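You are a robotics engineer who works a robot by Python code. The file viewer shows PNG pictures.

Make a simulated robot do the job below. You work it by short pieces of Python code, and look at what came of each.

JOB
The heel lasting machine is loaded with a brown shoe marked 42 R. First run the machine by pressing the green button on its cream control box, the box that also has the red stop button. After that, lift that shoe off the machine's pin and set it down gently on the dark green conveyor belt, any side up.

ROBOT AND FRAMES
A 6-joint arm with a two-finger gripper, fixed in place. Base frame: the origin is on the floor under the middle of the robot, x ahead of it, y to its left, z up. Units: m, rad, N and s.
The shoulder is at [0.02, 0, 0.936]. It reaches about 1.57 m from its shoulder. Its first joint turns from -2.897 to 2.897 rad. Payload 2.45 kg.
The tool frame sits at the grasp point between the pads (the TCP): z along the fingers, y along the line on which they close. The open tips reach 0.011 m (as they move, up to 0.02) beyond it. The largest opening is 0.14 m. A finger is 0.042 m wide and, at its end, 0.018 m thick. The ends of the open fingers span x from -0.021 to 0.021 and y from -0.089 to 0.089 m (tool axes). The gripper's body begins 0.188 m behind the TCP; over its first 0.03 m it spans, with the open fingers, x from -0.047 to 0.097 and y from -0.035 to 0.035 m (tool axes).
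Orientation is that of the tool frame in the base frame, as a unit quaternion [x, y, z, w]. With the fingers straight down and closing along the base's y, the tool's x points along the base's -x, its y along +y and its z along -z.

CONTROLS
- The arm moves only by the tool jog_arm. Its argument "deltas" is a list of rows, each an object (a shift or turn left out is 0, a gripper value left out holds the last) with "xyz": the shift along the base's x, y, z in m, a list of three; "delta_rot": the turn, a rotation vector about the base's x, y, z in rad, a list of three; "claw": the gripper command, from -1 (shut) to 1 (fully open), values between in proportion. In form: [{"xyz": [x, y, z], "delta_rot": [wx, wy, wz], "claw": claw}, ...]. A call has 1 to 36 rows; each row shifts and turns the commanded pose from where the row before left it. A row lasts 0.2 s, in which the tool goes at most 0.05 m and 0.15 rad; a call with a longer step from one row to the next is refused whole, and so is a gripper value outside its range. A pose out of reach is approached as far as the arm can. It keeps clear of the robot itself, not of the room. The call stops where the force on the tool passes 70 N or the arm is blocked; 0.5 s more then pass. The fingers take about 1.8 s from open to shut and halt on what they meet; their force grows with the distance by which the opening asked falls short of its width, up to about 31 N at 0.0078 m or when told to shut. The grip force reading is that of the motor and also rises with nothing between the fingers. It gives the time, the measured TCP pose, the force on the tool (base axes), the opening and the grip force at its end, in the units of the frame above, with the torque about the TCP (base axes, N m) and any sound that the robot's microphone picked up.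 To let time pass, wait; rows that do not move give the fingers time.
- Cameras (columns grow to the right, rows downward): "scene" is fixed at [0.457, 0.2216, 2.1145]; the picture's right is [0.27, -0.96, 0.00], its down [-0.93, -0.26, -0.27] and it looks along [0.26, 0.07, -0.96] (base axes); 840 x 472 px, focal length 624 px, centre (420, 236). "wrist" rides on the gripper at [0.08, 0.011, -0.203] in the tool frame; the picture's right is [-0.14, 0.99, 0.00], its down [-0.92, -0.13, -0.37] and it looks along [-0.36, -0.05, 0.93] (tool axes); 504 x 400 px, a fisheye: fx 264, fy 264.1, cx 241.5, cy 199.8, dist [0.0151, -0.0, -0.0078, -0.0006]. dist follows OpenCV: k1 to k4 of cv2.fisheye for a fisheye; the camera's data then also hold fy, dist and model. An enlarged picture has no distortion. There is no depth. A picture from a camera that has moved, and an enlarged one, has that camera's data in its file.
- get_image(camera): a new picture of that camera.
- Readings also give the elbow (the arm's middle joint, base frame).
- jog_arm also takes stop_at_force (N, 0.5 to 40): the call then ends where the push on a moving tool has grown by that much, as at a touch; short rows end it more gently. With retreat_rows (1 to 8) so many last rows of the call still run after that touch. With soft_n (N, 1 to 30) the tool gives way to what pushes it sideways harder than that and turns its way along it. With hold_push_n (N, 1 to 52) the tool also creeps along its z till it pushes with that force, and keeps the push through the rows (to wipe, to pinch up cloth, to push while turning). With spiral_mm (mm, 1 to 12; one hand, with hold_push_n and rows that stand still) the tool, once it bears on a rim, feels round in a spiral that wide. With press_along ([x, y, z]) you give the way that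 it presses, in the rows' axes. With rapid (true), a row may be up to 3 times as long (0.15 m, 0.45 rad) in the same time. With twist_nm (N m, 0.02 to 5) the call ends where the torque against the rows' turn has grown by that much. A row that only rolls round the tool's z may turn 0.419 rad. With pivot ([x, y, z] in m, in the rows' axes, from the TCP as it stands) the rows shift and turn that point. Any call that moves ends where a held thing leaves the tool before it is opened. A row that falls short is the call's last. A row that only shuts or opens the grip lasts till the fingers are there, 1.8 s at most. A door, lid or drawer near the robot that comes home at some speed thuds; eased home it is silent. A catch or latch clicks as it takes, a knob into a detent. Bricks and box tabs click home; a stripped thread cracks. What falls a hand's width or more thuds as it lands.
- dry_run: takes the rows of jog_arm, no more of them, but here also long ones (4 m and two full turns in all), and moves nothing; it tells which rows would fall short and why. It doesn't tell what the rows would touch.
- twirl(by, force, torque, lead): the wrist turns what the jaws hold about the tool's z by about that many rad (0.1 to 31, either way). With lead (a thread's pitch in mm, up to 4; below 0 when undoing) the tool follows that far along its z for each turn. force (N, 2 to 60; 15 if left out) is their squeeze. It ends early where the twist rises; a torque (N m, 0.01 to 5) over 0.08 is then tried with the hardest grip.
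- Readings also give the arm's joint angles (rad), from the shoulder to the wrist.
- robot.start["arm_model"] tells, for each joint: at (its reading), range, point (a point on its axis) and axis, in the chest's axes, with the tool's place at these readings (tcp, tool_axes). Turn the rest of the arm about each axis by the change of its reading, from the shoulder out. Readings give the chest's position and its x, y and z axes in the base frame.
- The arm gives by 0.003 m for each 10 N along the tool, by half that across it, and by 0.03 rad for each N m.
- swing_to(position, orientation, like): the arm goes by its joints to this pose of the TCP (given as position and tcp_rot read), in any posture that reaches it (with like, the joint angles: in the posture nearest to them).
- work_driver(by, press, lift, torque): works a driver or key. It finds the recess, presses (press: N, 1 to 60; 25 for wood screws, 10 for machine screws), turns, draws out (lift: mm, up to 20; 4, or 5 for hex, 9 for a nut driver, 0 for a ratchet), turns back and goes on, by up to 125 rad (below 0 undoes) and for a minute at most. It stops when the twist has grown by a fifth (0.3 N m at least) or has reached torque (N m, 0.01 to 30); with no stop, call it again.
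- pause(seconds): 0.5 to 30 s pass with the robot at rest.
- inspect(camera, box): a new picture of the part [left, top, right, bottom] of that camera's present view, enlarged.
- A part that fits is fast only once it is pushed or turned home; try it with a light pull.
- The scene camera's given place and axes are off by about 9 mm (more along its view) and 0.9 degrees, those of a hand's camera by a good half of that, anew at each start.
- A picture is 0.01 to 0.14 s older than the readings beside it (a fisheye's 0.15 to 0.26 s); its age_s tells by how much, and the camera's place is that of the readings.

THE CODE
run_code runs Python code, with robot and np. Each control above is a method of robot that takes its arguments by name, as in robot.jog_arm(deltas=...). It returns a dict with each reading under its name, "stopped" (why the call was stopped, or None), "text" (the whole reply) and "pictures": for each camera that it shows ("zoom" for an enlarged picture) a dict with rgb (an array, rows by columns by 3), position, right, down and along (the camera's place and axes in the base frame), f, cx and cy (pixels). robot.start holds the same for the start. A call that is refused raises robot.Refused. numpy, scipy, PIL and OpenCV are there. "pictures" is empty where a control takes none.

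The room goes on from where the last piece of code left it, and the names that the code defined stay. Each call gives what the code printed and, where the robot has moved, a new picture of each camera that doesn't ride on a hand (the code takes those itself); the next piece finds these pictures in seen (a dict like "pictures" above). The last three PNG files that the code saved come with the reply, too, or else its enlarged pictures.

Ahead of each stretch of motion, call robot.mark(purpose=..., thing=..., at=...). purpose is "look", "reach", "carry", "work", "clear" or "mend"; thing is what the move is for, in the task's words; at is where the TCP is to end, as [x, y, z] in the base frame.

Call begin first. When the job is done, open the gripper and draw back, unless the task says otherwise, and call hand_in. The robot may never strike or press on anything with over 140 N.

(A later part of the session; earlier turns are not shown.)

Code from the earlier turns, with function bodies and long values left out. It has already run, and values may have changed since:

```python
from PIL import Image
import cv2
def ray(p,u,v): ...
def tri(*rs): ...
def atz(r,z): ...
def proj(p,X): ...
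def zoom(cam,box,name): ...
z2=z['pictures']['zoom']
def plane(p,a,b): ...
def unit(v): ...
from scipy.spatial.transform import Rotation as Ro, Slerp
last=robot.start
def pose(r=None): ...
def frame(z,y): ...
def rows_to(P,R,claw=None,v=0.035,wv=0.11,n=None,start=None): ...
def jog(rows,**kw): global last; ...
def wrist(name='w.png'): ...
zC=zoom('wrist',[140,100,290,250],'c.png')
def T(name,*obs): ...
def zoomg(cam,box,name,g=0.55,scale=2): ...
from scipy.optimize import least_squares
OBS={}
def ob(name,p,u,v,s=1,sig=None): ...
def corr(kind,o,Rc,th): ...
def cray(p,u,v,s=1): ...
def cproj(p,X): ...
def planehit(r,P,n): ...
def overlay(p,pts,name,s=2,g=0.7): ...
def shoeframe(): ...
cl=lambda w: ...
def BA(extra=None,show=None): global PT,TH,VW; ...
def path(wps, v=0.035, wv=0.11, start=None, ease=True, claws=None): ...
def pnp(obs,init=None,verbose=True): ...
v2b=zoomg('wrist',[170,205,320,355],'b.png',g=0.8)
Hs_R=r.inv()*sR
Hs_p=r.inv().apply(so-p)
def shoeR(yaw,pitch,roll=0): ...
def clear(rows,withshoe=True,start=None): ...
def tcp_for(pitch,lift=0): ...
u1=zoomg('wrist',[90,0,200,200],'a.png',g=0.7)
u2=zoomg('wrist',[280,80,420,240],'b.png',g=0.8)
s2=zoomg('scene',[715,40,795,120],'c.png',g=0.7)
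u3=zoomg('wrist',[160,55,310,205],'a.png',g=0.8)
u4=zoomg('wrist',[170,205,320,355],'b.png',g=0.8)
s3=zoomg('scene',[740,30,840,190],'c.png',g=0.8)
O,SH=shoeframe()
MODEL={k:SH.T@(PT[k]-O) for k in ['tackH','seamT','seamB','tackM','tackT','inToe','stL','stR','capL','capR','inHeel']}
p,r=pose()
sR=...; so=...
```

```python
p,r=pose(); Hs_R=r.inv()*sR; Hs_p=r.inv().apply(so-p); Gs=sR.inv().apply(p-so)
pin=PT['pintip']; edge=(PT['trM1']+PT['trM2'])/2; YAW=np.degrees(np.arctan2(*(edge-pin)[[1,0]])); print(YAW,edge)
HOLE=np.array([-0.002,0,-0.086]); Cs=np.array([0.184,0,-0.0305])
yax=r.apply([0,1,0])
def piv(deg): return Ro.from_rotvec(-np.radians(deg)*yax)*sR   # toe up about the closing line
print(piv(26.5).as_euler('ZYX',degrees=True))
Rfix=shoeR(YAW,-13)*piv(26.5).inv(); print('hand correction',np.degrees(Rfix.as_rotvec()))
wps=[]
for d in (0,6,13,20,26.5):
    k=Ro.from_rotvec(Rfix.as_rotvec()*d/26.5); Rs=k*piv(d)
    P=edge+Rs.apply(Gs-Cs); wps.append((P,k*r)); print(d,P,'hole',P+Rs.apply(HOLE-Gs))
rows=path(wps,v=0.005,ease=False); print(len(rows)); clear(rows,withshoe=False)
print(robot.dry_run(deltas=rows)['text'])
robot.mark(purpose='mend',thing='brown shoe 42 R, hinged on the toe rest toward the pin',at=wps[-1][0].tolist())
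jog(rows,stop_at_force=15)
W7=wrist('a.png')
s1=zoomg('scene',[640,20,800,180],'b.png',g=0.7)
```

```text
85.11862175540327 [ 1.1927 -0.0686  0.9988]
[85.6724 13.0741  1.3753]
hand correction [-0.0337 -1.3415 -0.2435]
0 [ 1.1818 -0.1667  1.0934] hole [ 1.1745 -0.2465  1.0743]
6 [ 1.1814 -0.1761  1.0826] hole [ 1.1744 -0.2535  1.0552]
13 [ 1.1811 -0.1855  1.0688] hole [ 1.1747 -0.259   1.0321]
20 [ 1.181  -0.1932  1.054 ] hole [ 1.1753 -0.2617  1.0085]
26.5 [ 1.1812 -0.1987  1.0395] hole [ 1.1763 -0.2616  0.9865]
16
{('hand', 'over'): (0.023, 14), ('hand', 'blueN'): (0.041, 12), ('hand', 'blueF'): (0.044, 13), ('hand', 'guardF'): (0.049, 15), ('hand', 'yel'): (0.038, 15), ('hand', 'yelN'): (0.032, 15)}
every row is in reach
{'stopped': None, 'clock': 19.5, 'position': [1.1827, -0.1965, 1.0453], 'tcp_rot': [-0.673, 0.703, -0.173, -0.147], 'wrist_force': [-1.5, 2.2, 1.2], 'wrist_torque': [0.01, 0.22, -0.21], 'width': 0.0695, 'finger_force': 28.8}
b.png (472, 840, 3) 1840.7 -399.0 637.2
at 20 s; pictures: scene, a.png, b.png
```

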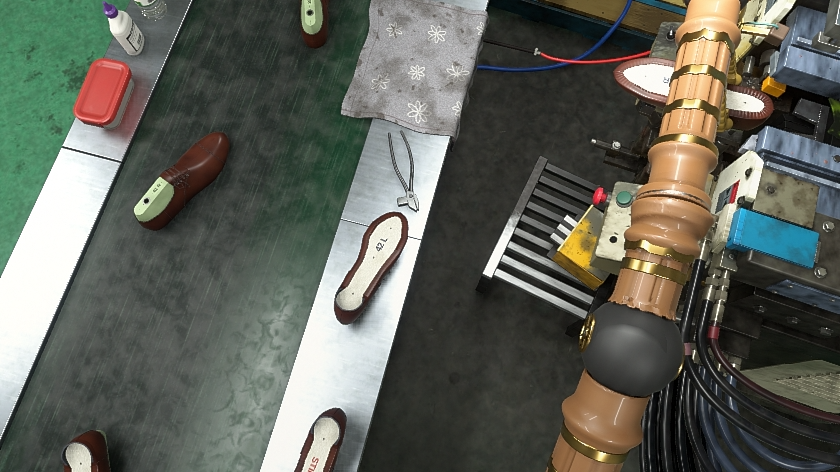

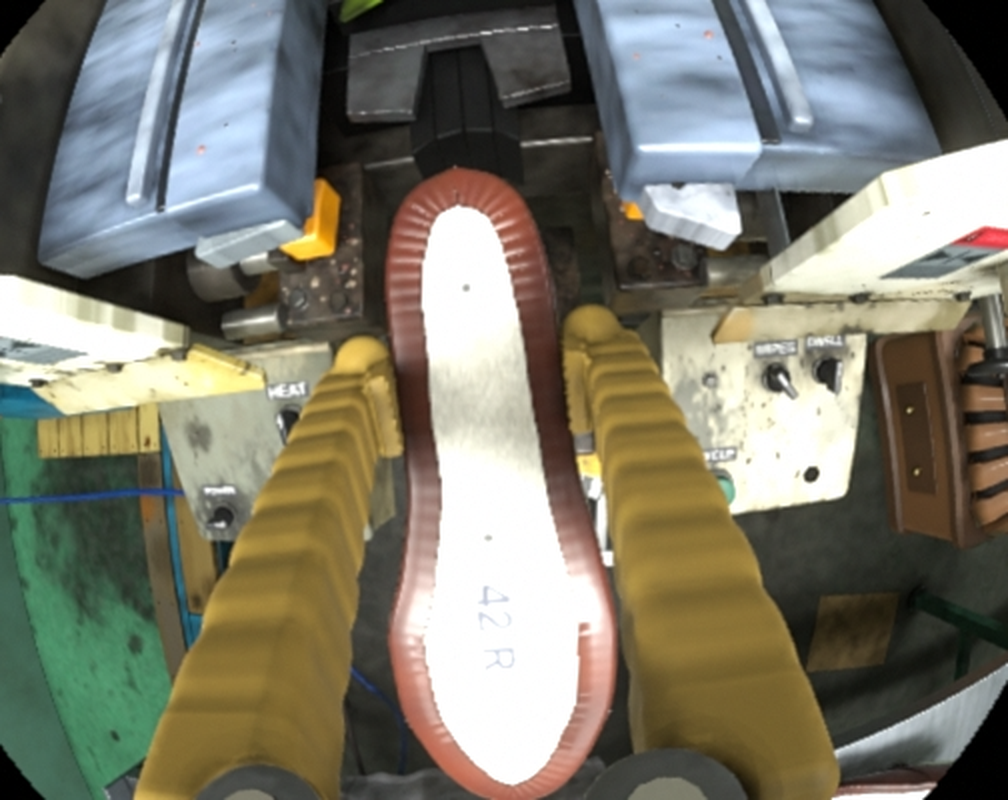

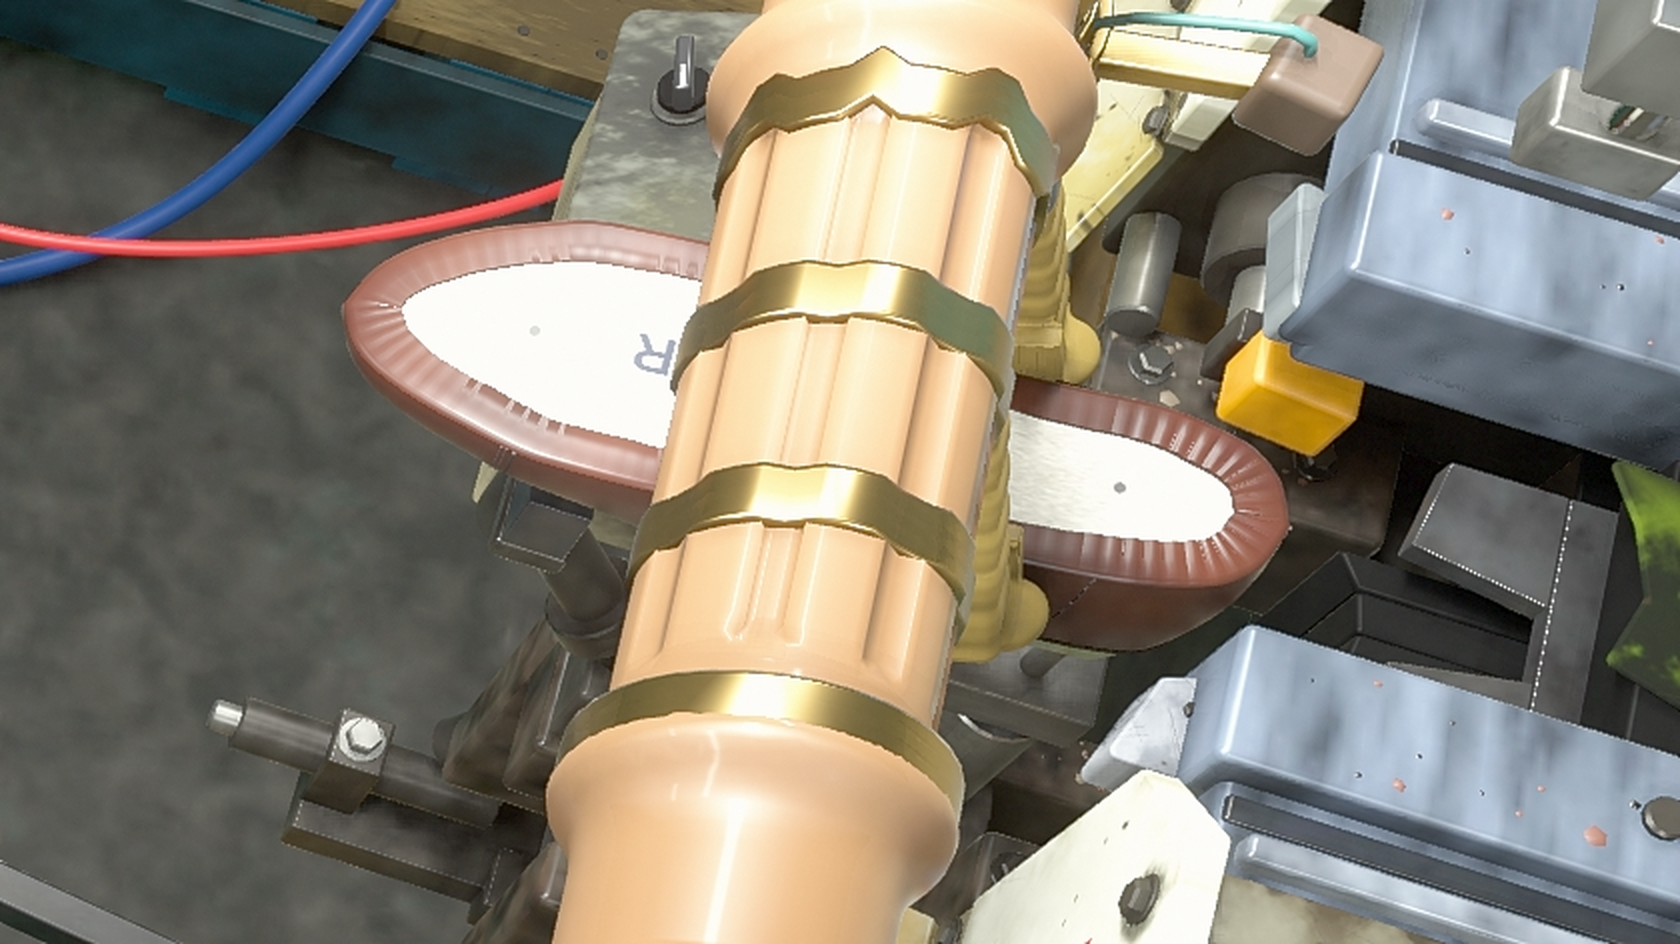

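```python
t1=zoomg('wrist',[165,60,315,210],'a.png',g=0.8)
t2=zoomg('wrist',[175,250,325,400],'b.png',g=1.0)
s4=zoomg('scene',[705,75,785,155],'c.png',g=0.6)
```

```text
a.png (504, 504, 3) 782.2 257.1 471.4
b.png (504, 504, 3) 640.3 223.4 -123.5
c.png (472, 840, 3) 3681.5 -1497.5 949.9
at 20 s; pictures: a.png, b.png, c.png
```

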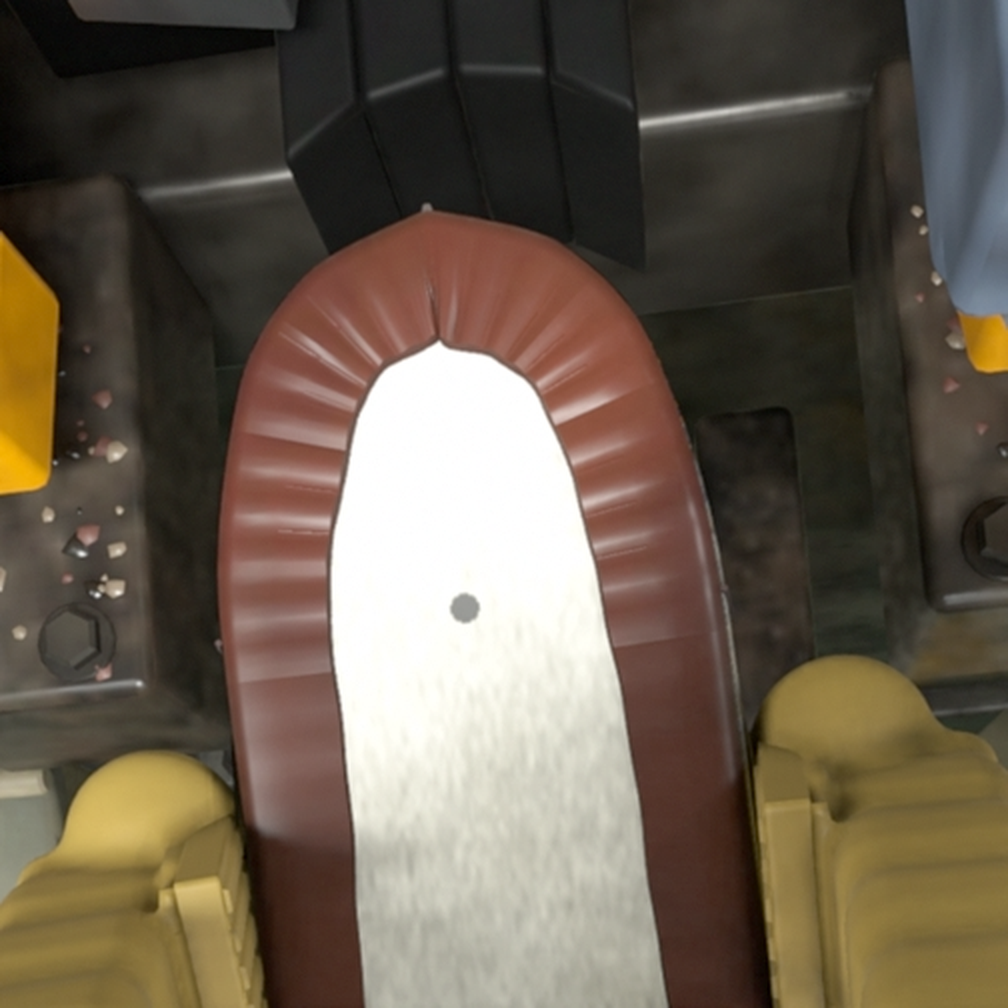

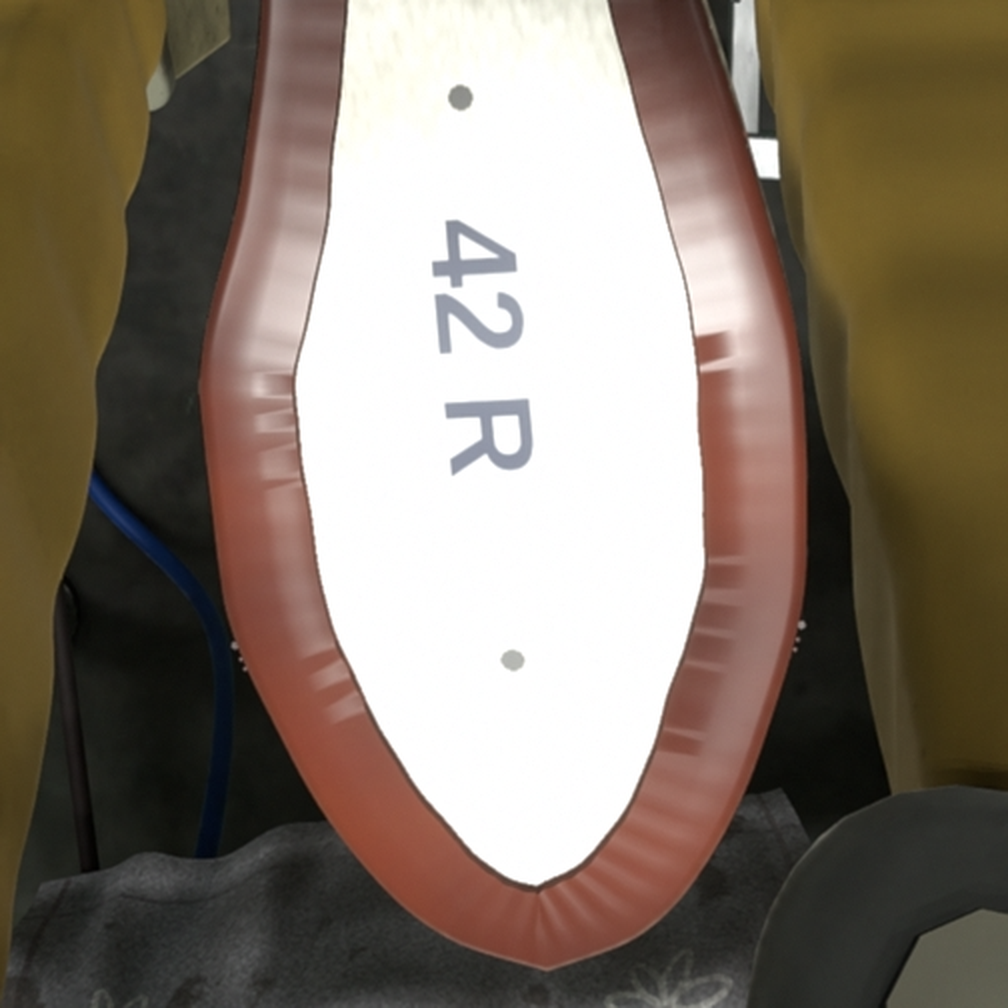

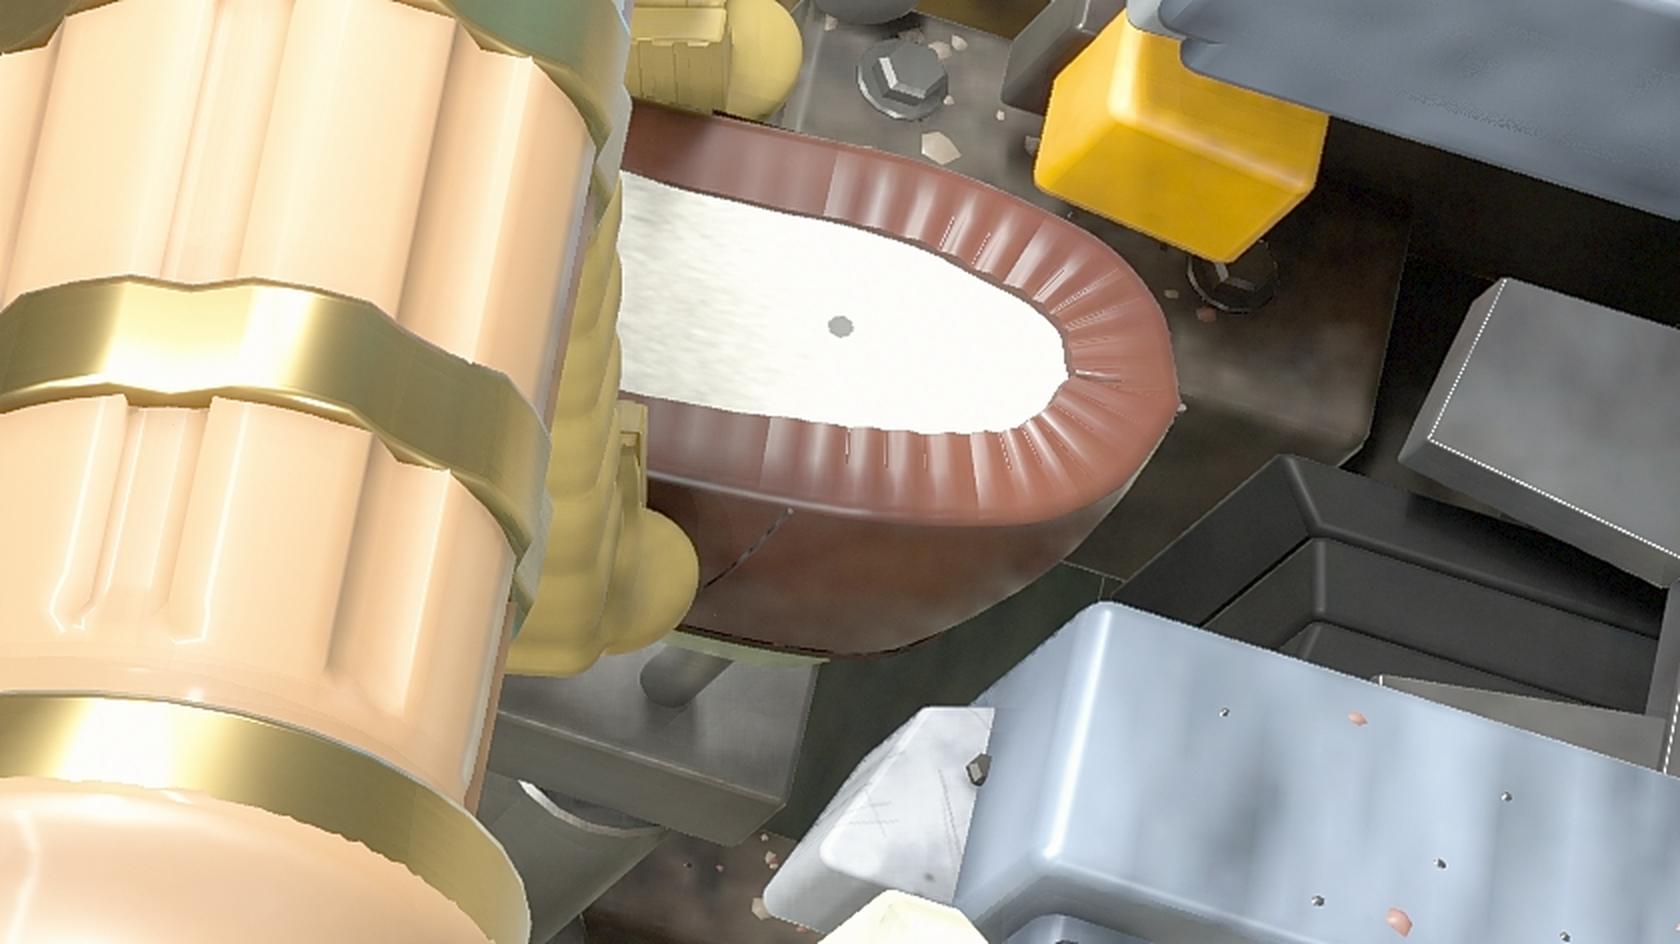

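```python
MODEL['side']=np.array([0.0013,0.0343,-0.0011])
p,r=pose()
so,sR=pnp([('tackH',t1,464,607,2),('inHeel',t1,439,341,2),('seamT',t1,427,208,2),('side',t1,724,591,2),('tackM',t2,460,97,2),('tackT',t2,512,660,2),('inToe',t2,539,888,2),('capL',t2,239,657,2),('capR',t2,799,637,2),
 ('tackH',s4,840,326,2),('tackT',s1,534,330,2),('inHeel',s4,1070,375,2),('seamT',s4,1182,407,2),('side',s4,790,512,2),('inToe',s1,402,308,2)],(p-shoeR(85,-10).apply(Gs),shoeR(85,-10)))
print(sR.as_euler('ZYX',degrees=True))
print('hole',so+sR.apply(HOLE),'pin',pin,'pin in shoe',sR.inv().apply(pin-so))
for k in('trM1','trM2','trM3','trNearY+','trNearY-','trFarY+','trFarY-'): print(k,sR.inv().apply(PT[k]-so))
print('bolt2 check',cproj(t1,PT['bolt2'])*2)
print(last['text'])
```

```text
res [0.5 2.9 0.2 0.1 0.6 0.5 0.8 1.2 1.4 0.6 0.3 0.5 1.4 1.9 1.5] sd [0.0001 0.0002 0.0004 0.0031 0.01   0.0018]
origin [ 1.1784 -0.235   1.0558] axes
 [[ 0.0776  0.9956 -0.0531]
 [-0.9967  0.0762 -0.029 ]
 [-0.0248  0.0552  0.9982]]
TCP in shoe [ 0.0392 -0.001  -0.0085] tool z in shoe [-0.3901 -0.0338 -0.9202] tool y [-0.0422  0.9989 -0.0187]
[85.542   3.044  -1.6641]
hole [ 1.1804 -0.2417  0.9701] pin [ 1.1762 -0.2619  0.9716] pin in shoe [-0.0224  0.0026 -0.0855]
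trM1 [ 0.1698  0.0136 -0.0475]
trM2 [ 0.1697 -0.0135 -0.0487]
trM3 [ 0.1502 -0.013  -0.0485]
trNearY+ [ 0.1696  0.0393 -0.0364]
trNearY- [ 0.1494  0.0399 -0.037 ]
trFarY+ [ 0.1691 -0.0399 -0.0387]
trFarY- [ 0.1492 -0.0385 -0.0383]
bolt2 check [ 70.4916 638.1915]
clock: 19.5
position: [1.1827, -0.1965, 1.0453]
tcp_rot: [-0.673, 0.703, -0.173, -0.147]
wrist_force: [-1.5, 2.2, 1.2]
wrist_torque: [0.01, 0.22, -0.21]
width: 0.0695
finger_force: 28.8
joint angles: [0.047, 0.965, 0.0, 0.627, -0.457, 1.504, -1.553]
elbow: [0.6206, -0.0308, 1.2952]
joints allow a turn about the tool's z of: [4.538, -1.396]
chest position: [-0.0005, 0.001, 0.9361]
chest axes: [[1.0, -0.0004, -0.0002], [0.0004, 1.0, 0.0], [0.0002, 0.0, 1.0]]
at 20 s; pictures: none, as the robot has not moved
```

```python
rows=[{'xyz':[0,0,0.005]},{'xyz':[0,-0.001,0.0045]},{'xyz':[-0.001,-0.006,0]},{'xyz':[-0.001,-0.007,0]},{'xyz':[-0.0007,-0.004,0]},{}]
robot.mark(purpose='mend',thing='brown shoe 42 R, hole over the pin',at=[1.1785,-0.2167,1.049])
jog(rows)
t1=zoomg('wrist',[165,60,315,210],'a.png',g=0.8)
t2=zoomg('wrist',[175,250,325,400],'b.png',g=1.0)
s4=zoomg('scene',[620,50,790,145],'c.png',g=0.7)
```

```text
{'stopped': None, 'clock': 20.9, 'position': [1.1778, -0.216, 1.0506], 'tcp_rot': [-0.672, 0.705, -0.177, -0.144], 'wrist_force': [-0.5, -0.4, -7.7], 'wrist_torque': [-0.2, 0.03, -0.07], 'width': 0.0695, 'finger_force': 29.3}
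a.png (504, 504, 3) 782.2 257.1 471.4
b.png (504, 504, 3) 640.3 223.4 -123.5
c.png (472, 840, 3) 3083.2 -988.2 920.4
at 21 s; pictures: scene, a.png, b.png, c.png
```

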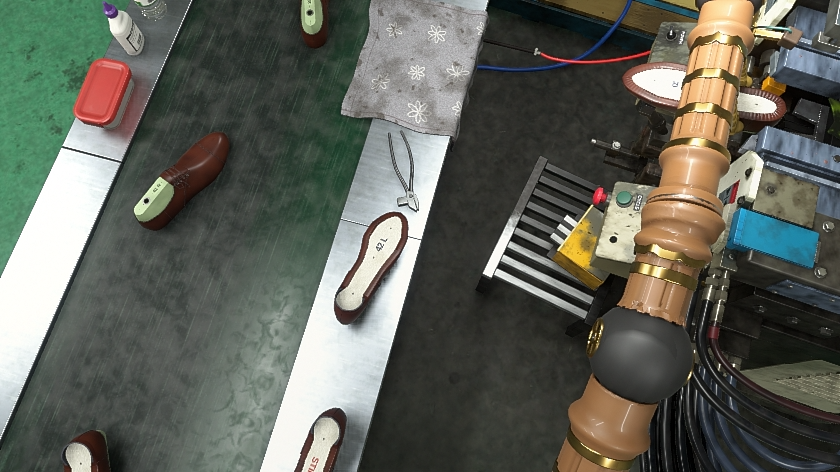

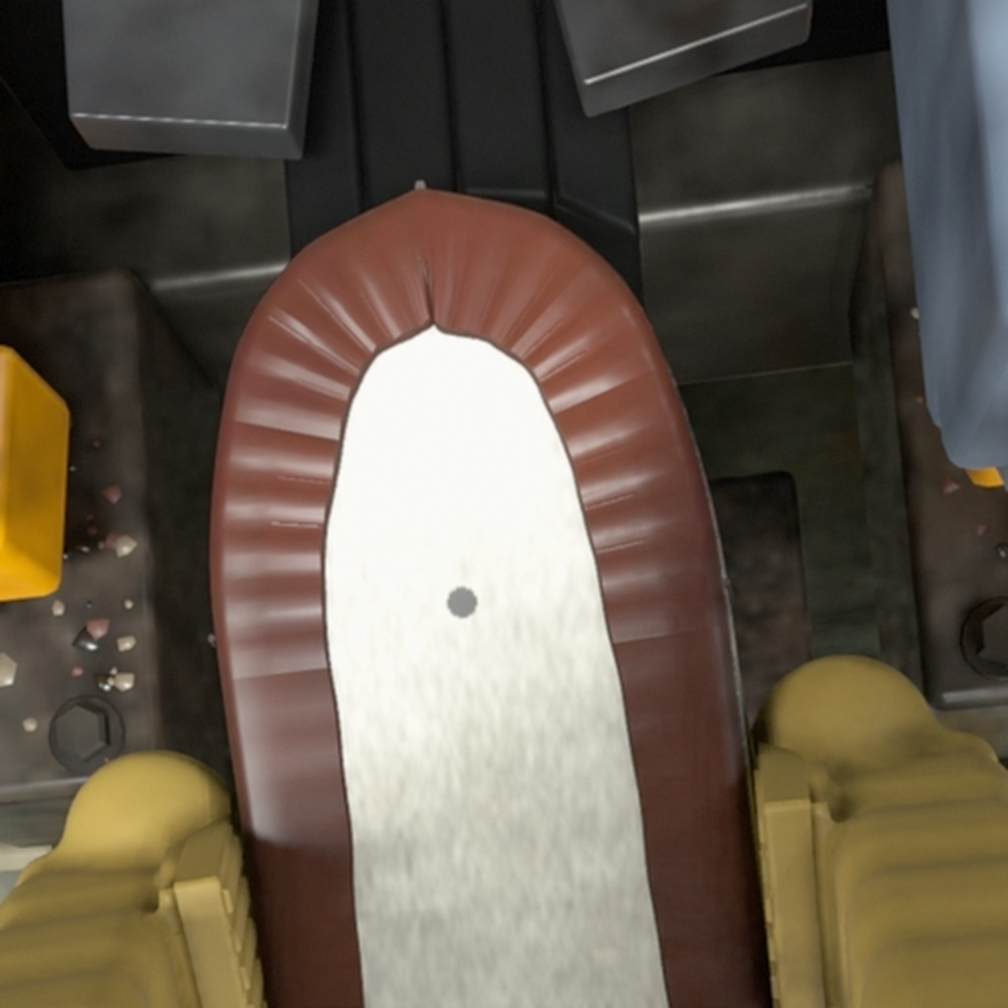

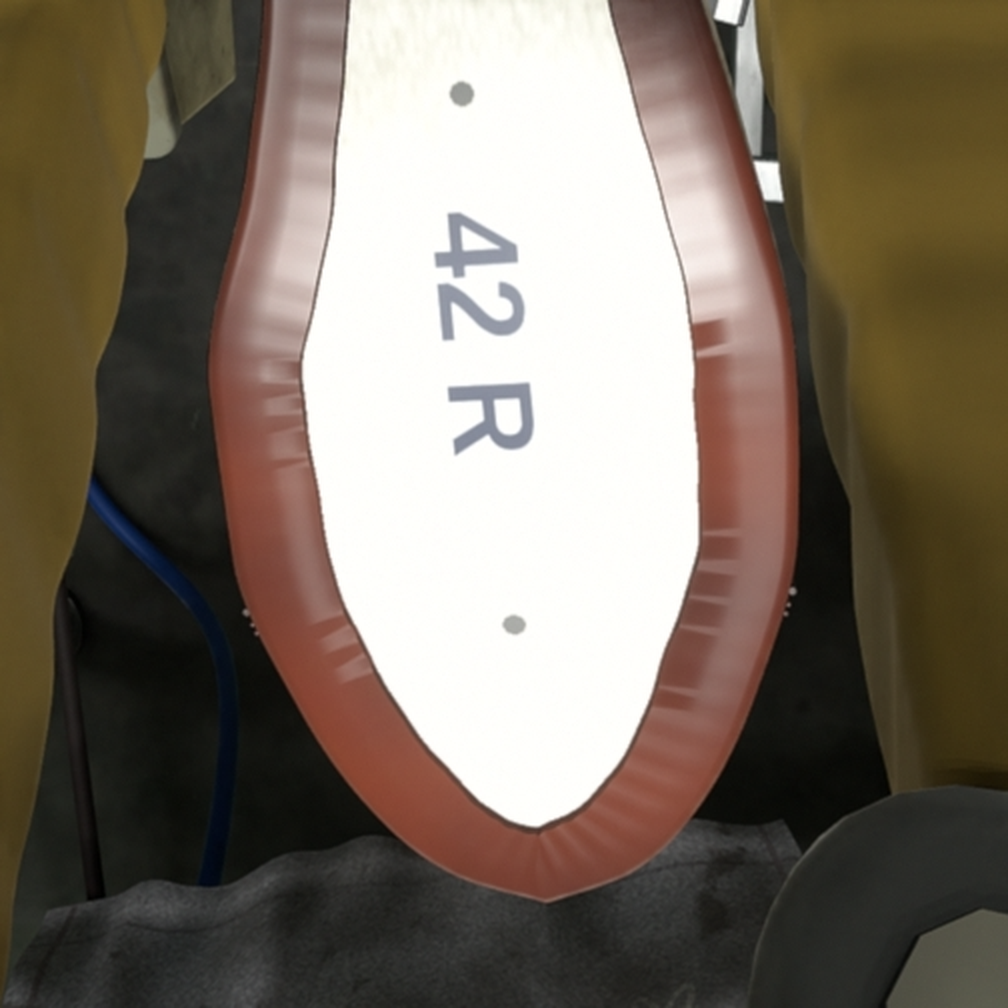

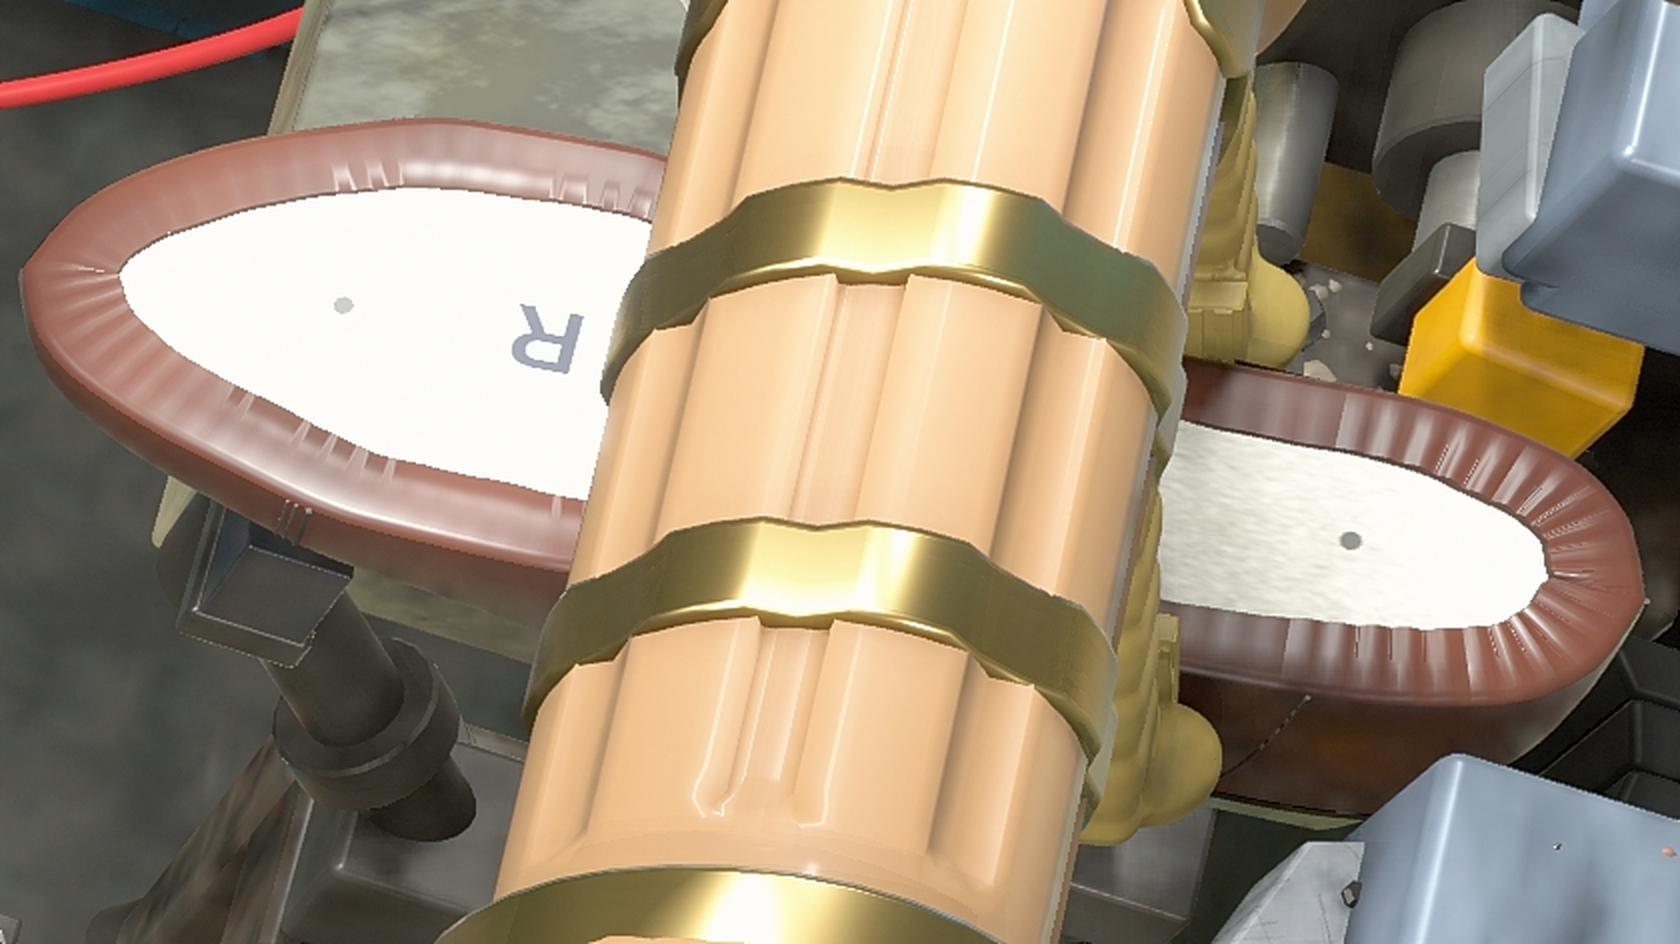

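```python
p,r=pose()
MODEL['capR0']=MODEL['capR']+[-0.002,0.0005,0]
so,sR=pnp([('tackH',t1,461,602,2),('inHeel',t1,434,323,2),('seamT',t1,420,185,2),('side',t1,727,581,2),('tackM',t2,461,94,2),('tackT',t2,514,624,2),('inToe',t2,539,829,2),('capL',t2,251,622,2),('capR',t2,789,602,2),
 ('tackH',s4,1350,540,2),('tackT',s4,343,305,2),('inHeel',s4,1549,575,2),('seamT',s4,1646,601,2),('side',s4,1307,698,2),('inToe',s4,119,273,2),('capR',s4,299,506,2)],(so,sR))
print(sR.as_euler('ZYX',degrees=True))
print('hole',so+sR.apply(HOLE),'pin',pin,'pin in shoe',sR.inv().apply(pin-so))
print('bolt2 check',cproj(t1,PT['bolt2'])*2, 'seen 85,733')
# roll from the cone's edge in the scene view
for uv in [(1215,813),(1330,828)]:
    print(sR.inv().apply(planehit(cray(s4,*uv,2),so+sR.apply([0,0.0125,0]),sR.apply([0,1,0]))-so))
```

```text
res [0.8 1.8 0.3 0.9 0.8 0.4 0.5 1.7 2.1 0.7 1.8 0.3 1.2 1.6 1.4 1.9] sd [0.0001 0.0002 0.0004 0.0028 0.0096 0.0015]
origin [ 1.1757 -0.2534  1.0634] axes
 [[ 0.079   0.9908 -0.1096]
 [-0.9967  0.0762 -0.0295]
 [-0.0209  0.1116  0.9935]]
TCP in shoe [ 0.0386  0.0012 -0.0086] tool z in shoe [-0.3378 -0.0421 -0.9403] tool y [-0.0382  0.9988 -0.0309]
[85.4396  6.2925 -1.6995]
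hole [ 1.1774 -0.265   0.9781] pin [ 1.1762 -0.2619  0.9716] pin in shoe [ 0.0017  0.0016 -0.0922]
bolt2 check [ 84.9257 734.8041] seen 85,733
[-0.0103  0.0125 -0.0869]
[-0.0308  0.0125 -0.0819]
at 21 s; pictures: none, as the robot has not moved
```

```python
p,r=pose()
wps=[([1.1768,-0.2155,1.0440],r),([1.176,-0.2245,1.0195],r)]
rows=path(wps,v=0.003,ease=False); print(len(rows))
robot.mark(purpose='mend',thing='brown shoe 42 R, seated on the pin',at=[1.176,-0.2245,1.0235])
jog(rows,stop_at_force=11)
t1=zoomg('wrist',[165,60,315,210],'a.png',g=0.8)
t2=zoomg('wrist',[175,250,325,400],'b.png',g=1.0)
s4=zoomg('scene',[620,55,790,160],'c.png',g=0.7)
```

```text
11
{'stopped': "stopped in row 6: the force on the tool changed by as much as was asked; the commanded pose now lies on the row's line, as far along as the tool got", 'clock': 22.7, 'position': [1.1775, -0.2186, 1.0403], 'tcp_rot': [-0.67, 0.707, -0.172, -0.144], 'wrist_force': [0.5, -1.6, -4.8], 'wrist_torque': [0.01, -0.03, -0.18], 'width': 0.0695, 'finger_force': 28.9}
clock: 22.7
position: [1.1775, -0.2186, 1.0403]
tcp_rot: [-0.67, 0.707, -0.172, -0.144]
wrist_force: [0.5, -1.6, -4.8]
wrist_torque: [0.01, -0.03, -0.18]
width: 0.0695
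finger_force: 28.9
joint angles: [0.068, 0.955, 0.0, 0.654, -0.452, 1.48, -1.555]
elbow: [0.6165, -0.0419, 1.3014]
joints allow a turn about the tool's z of: [4.538, -1.396]
chest position: [-0.0005, 0.001, 0.9361]
chest axes: [[1.0, -0.0004, -0.0002], [0.0004, 1.0, 0.0], [0.0002, 0.0, 1.0]]
stopped in row 6: the force on the tool changed by as much as was asked; the commanded pose now lies on the row's line, as far along as the tool got
a.png (504, 504, 3) 782.2 257.1 471.4
b.png (504, 504, 3) 640.3 223.4 -123.5
c.png (472, 840, 3) 2804.9 -861.1 813.6
at 23 s; pictures: scene, a.png, b.png, c.png
```

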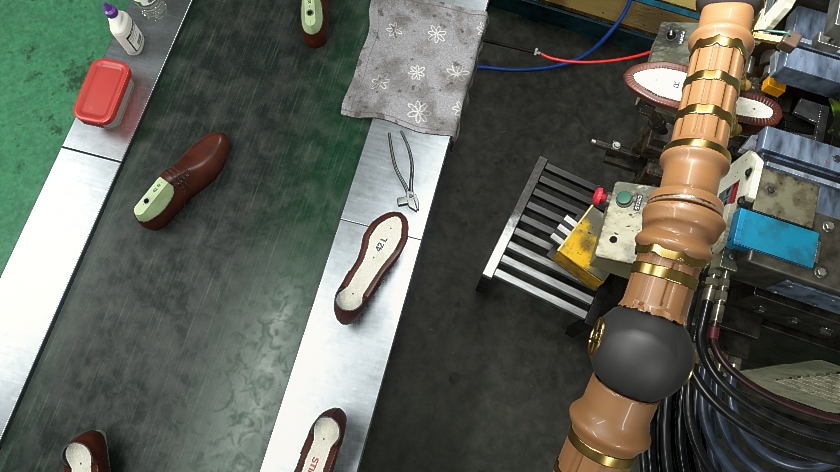

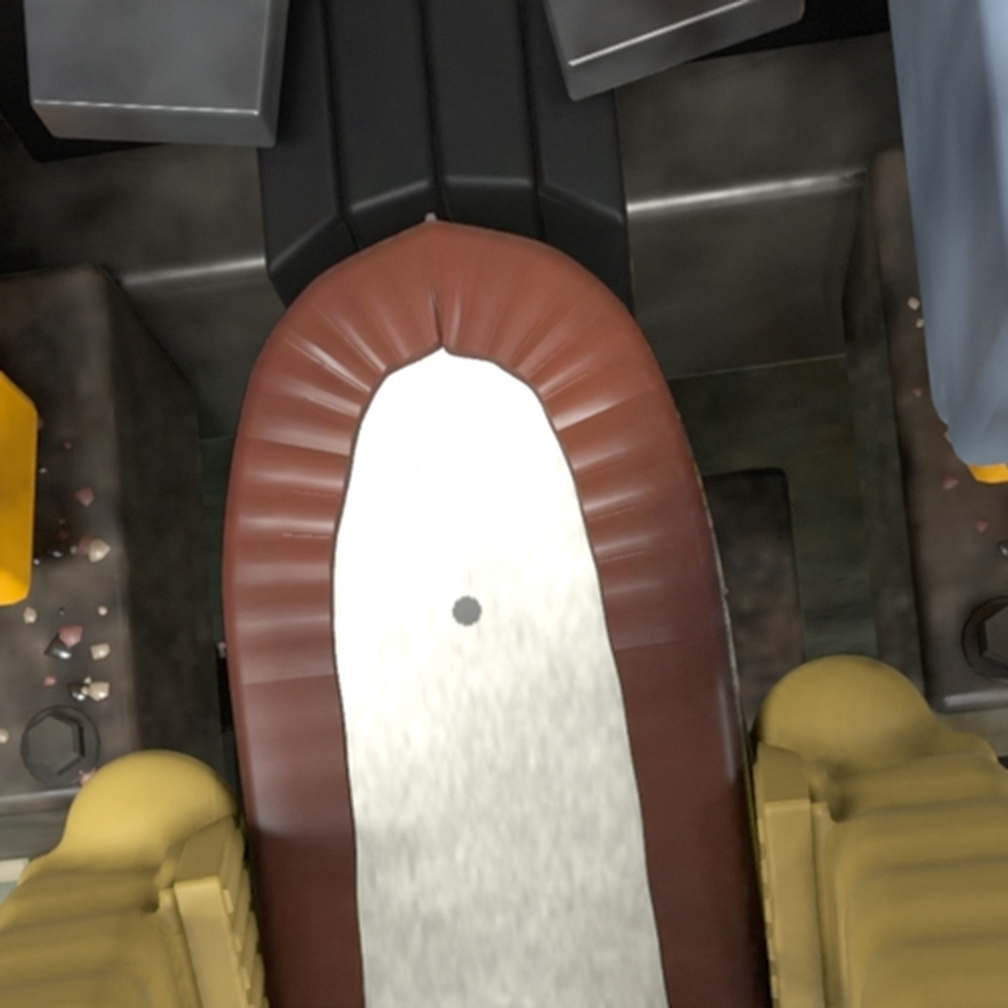

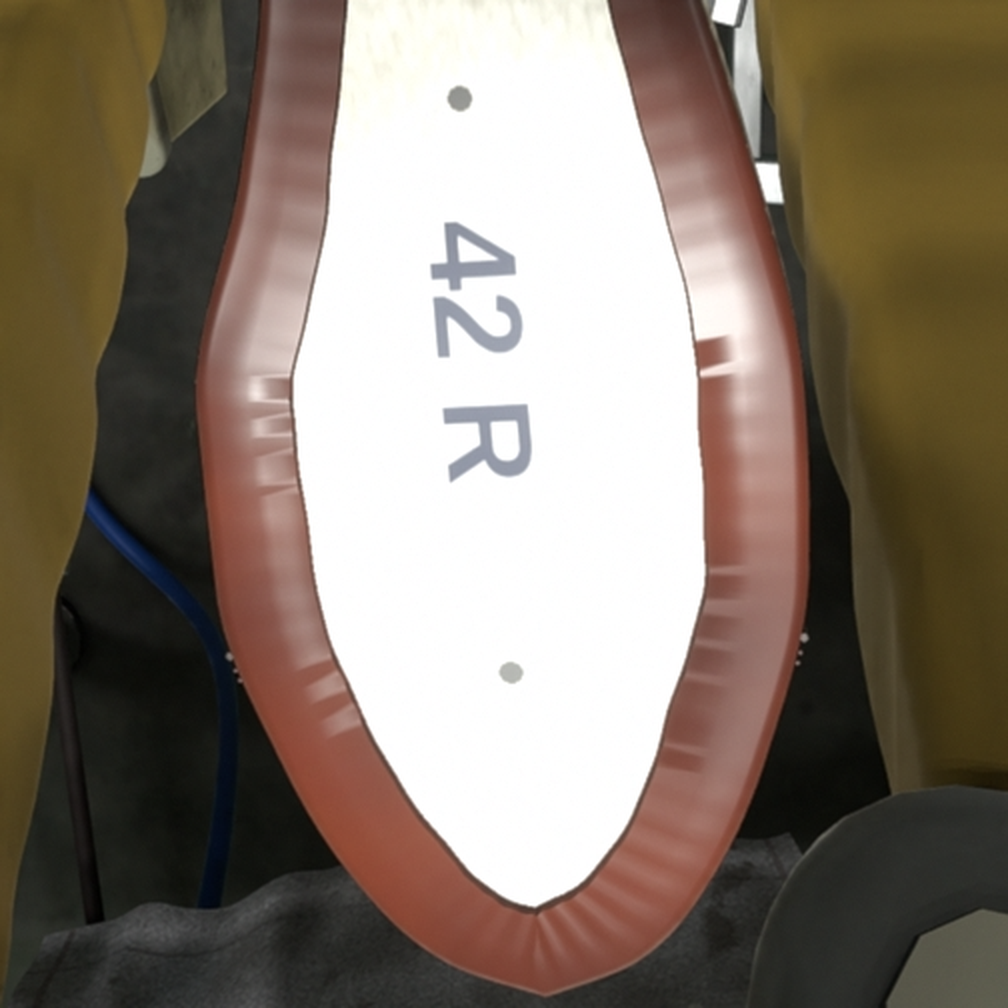

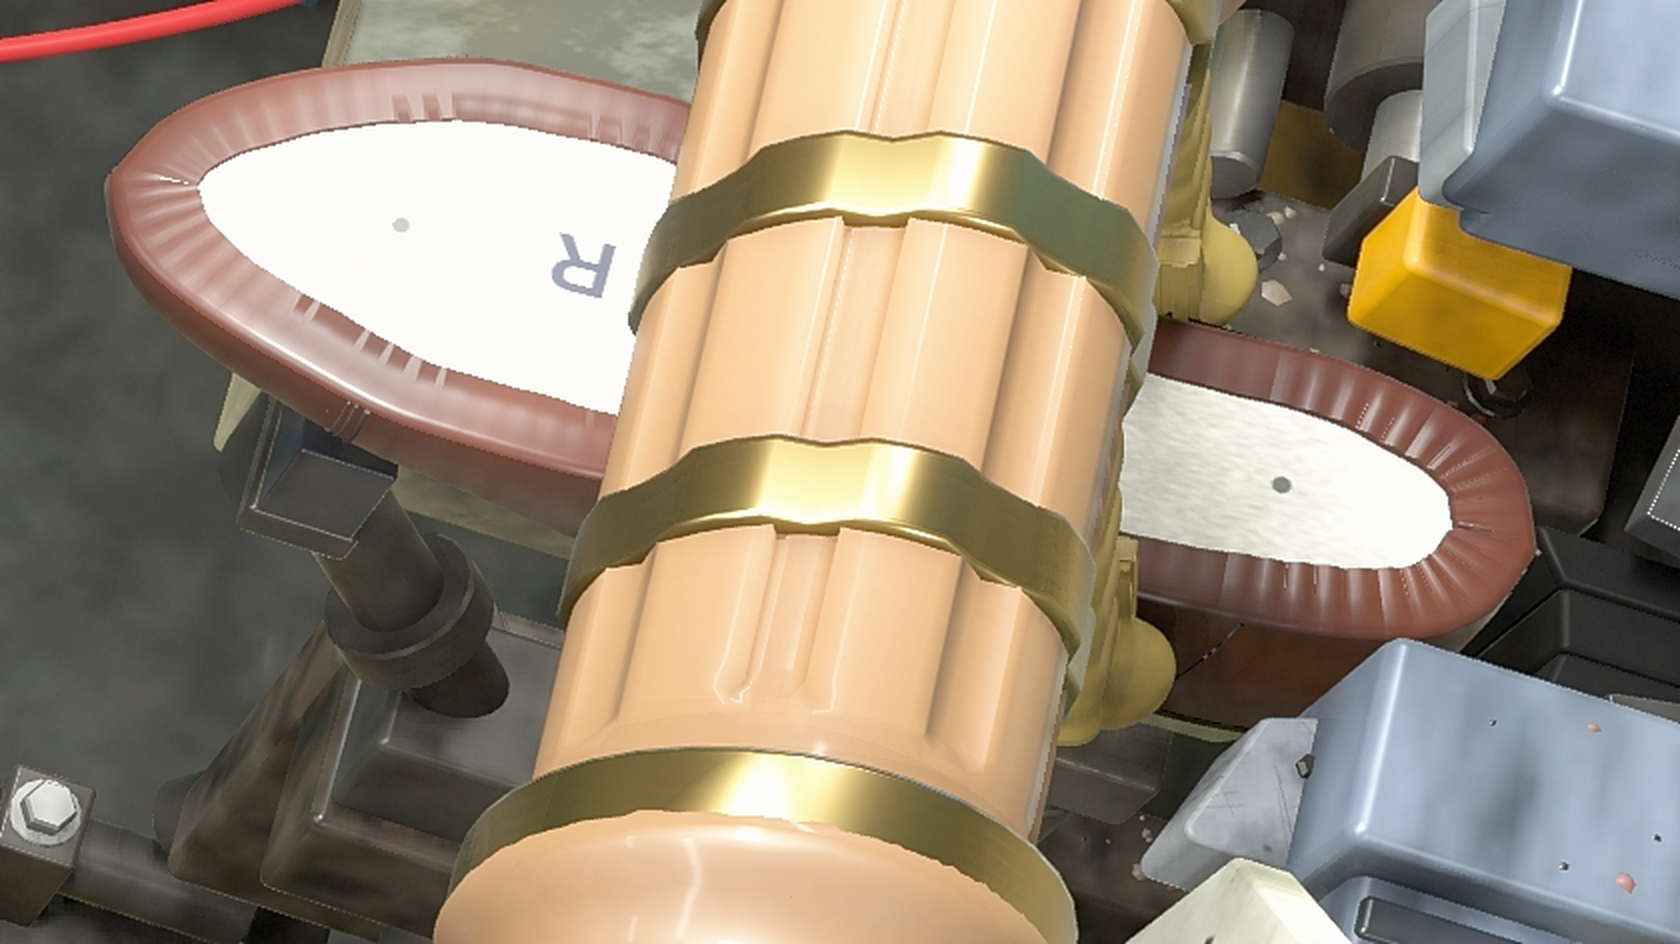

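```python
p,r=pose()
so,sR=pnp([('tackH',t1,467,610,2),('inHeel',t1,443,348,2),('seamT',t1,431,217,2),('side',t1,725,592,2),('tackM',t2,459,98,2),('tackT',t2,511,672,2),('inToe',t2,536,909,2),('capL',t2,235,668,2),('capR',t2,801,650,2),
 ('tackH',s4,1281,485,2),('tackT',s4,401,225,2),('inHeel',s4,1453,525,2),('seamT',s4,1536,552,2),('side',s4,1243,624,2),('inToe',s4,198,186,2),('capR',s4,358,406,2)],(so,sR))
print(sR.as_euler('ZYX',degrees=True))
print('hole',so+sR.apply(HOLE),'pin',pin,'pin in shoe',sR.inv().apply(pin-so))
print('bolt2 check',cproj(t1,PT['bolt2'])*2, 'seen 60,744')
for k in('trM1','trM2','trM3'): print(k,sR.inv().apply(PT[k]-so))
```

```text
res [0.8 2.7 0.7 0.9 0.5 0.5 0.5 2.2 1.6 0.4 1.1 1.6 0.6 1.1 0.8 1.8] sd [0.0001 0.0002 0.0004 0.0028 0.0101 0.0015]
origin [ 1.1741 -0.2566  1.0493] axes
 [[ 0.0889  0.9957 -0.0261]
 [-0.996   0.0885 -0.0151]
 [-0.0127  0.0273  0.9995]]
TCP in shoe [ 0.0384  0.0001 -0.008 ] tool z in shoe [-0.4088 -0.0518 -0.9111] tool y [-0.0454  0.9983 -0.0364]
[84.8974  1.4947 -0.8664]
hole [ 1.175  -0.2609  0.9634] pin [ 1.1762 -0.2619  0.9716] pin in shoe [-0.003  -0.0015 -0.0779]
bolt2 check [ 56.9288 746.9554] seen 60,744
trM1 [ 0.19    0.0123 -0.0452]
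trM2 [ 0.1903 -0.0147 -0.046 ]
trM3 [ 0.1707 -0.0145 -0.0453]
at 23 s; pictures: none, as the robot has not moved
```

```python
jog([{'xyz':[0,-0.0005,-0.003]},{'xyz':[0,-0.0005,-0.003]},{},{},{}])
def tack(pic,guess,rad=25):
    g=pic['rgb'].astype(float).mean(2); u,v=map(int,np.round(guess)); 
    sub=cv2.GaussianBlur(g,(0,0),2)[v-rad:v+rad+1,u-rad:u+rad+1]; j,i=np.unravel_index(sub.argmin(),sub.shape); u,v=u-rad+i,v-rad+j
    s=g[v-11:v+12,u-11:u+12]; wgt=np.clip(np.median(s)-s-0.4*(np.median(s)-s.min()),0,None); yy,xx=np.mgrid[-11:12,-11:12]
    return u+(wgt*xx).sum()/wgt.sum()+0.25,v+(wgt*yy).sum()/wgt.sum()+0.25
def quick():
    global so,sR
    a=robot.inspect(camera='wrist',box=[165,60,315,210])['pictures']['zoom']; b=robot.inspect(camera='wrist',box=[175,250,325,400])['pictures']['zoom']; c=robot.inspect(camera='scene',box=[620,55,790,160])['pictures']['zoom']
    obs=[]
    for k,pic in(('tackH',a),('tackM',b),('tackT',b),('tackH',c),('tackT',c)):
        obs.append((k,pic,*tack(pic,cproj(pic,so+sR.apply(MODEL[k])),22),1))
    rs=[(MODEL[k],cray(pc,u,v)) for k,pc,u,v,s in obs]
    def res(x):
        R=Ro.from_euler('ZYX',[x[3],x[4],-0.02]); return np.concatenate([(unit(x[:3]+R.apply(m)-o)-d)*1000 for m,(o,d) in rs])
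    s=least_squares(res,np.r_[so,sR.as_euler('ZYX')[:2]],x_scale=0.01); so=s.x[:3]; sR=Ro.from_euler('ZYX',[s.x[3],s.x[4],-0.02])
    print('res',np.round(np.linalg.norm(s.fun.reshape(-1,3),axis=1),1),'origin',so,'ypr',sR.as_euler('ZYX',degrees=True),'pin in shoe',sR.inv().apply(pin-so),'TCP in shoe',sR.inv().apply(pose()[0]-so))
    Image.fromarray(c['rgb']).save('c.png')
quick()
```

```text
{'stopped': None, 'clock': 23.8, 'position': [1.1748, -0.2208, 1.0383], 'tcp_rot': [-0.669, 0.709, -0.171, -0.143], 'wrist_force': [2.3, -9.7, 1.9], 'wrist_torque': [0.17, 0.04, -0.27], 'width': 0.0695, 'finger_force': 29.8}
res [0.1 0.1 0.2 0.1 0.5] origin [ 1.1727 -0.2585  1.0454] ypr [84.7461  0.4652 -1.1459] pin in shoe [-0.0025 -0.0023 -0.0739] TCP in shoe [ 0.0378  0.0015 -0.0067]
at 24 s; pictures: scene, c.png
```

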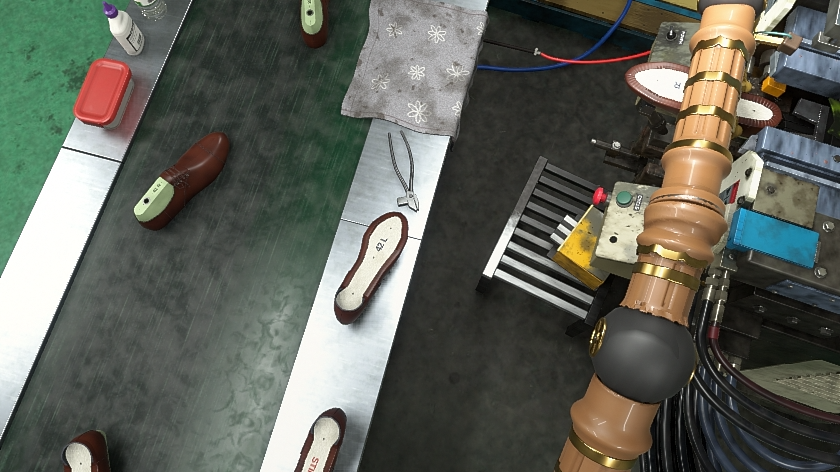

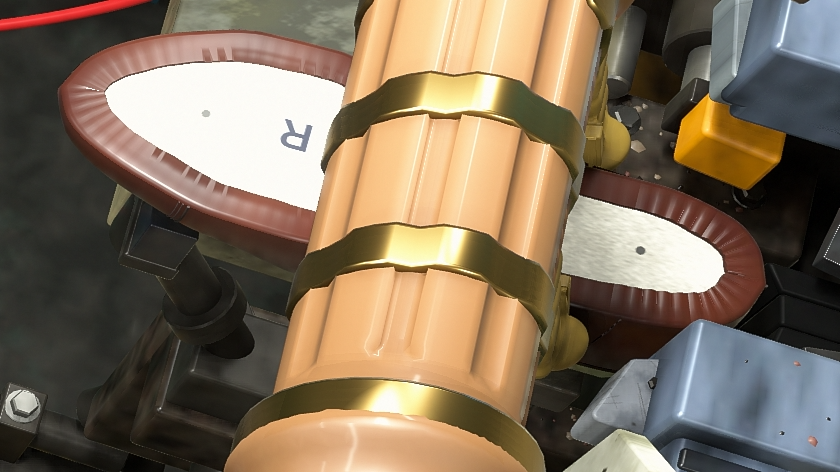

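```python
rows=[{'xyz':[0.001,-0.003,-0.0005]}]+[{'xyz':[0.0001,-0.0014,-0.0024]}]*5+[{},{},{}]
jog(rows)
quick()
```

```text
{'stopped': None, 'clock': 25.7, 'position': [1.1782, -0.2259, 1.0274], 'tcp_rot': [-0.673, 0.705, -0.172, -0.143], 'wrist_force': [1.8, -0.4, 7.8], 'wrist_torque': [0.12, 0.21, -0.23], 'width': 0.0695, 'finger_force': 28.7}
res [ 2.4  1.8  0.3 10.2  0.6] origin [ 1.1759 -0.2639  1.0322] ypr [85.237  -3.4333 -1.1459] pin in shoe [-0.0016  0.0011 -0.0607] TCP in shoe [ 0.0377  0.0011 -0.0071]
at 26 s; pictures: scene, c.png
```

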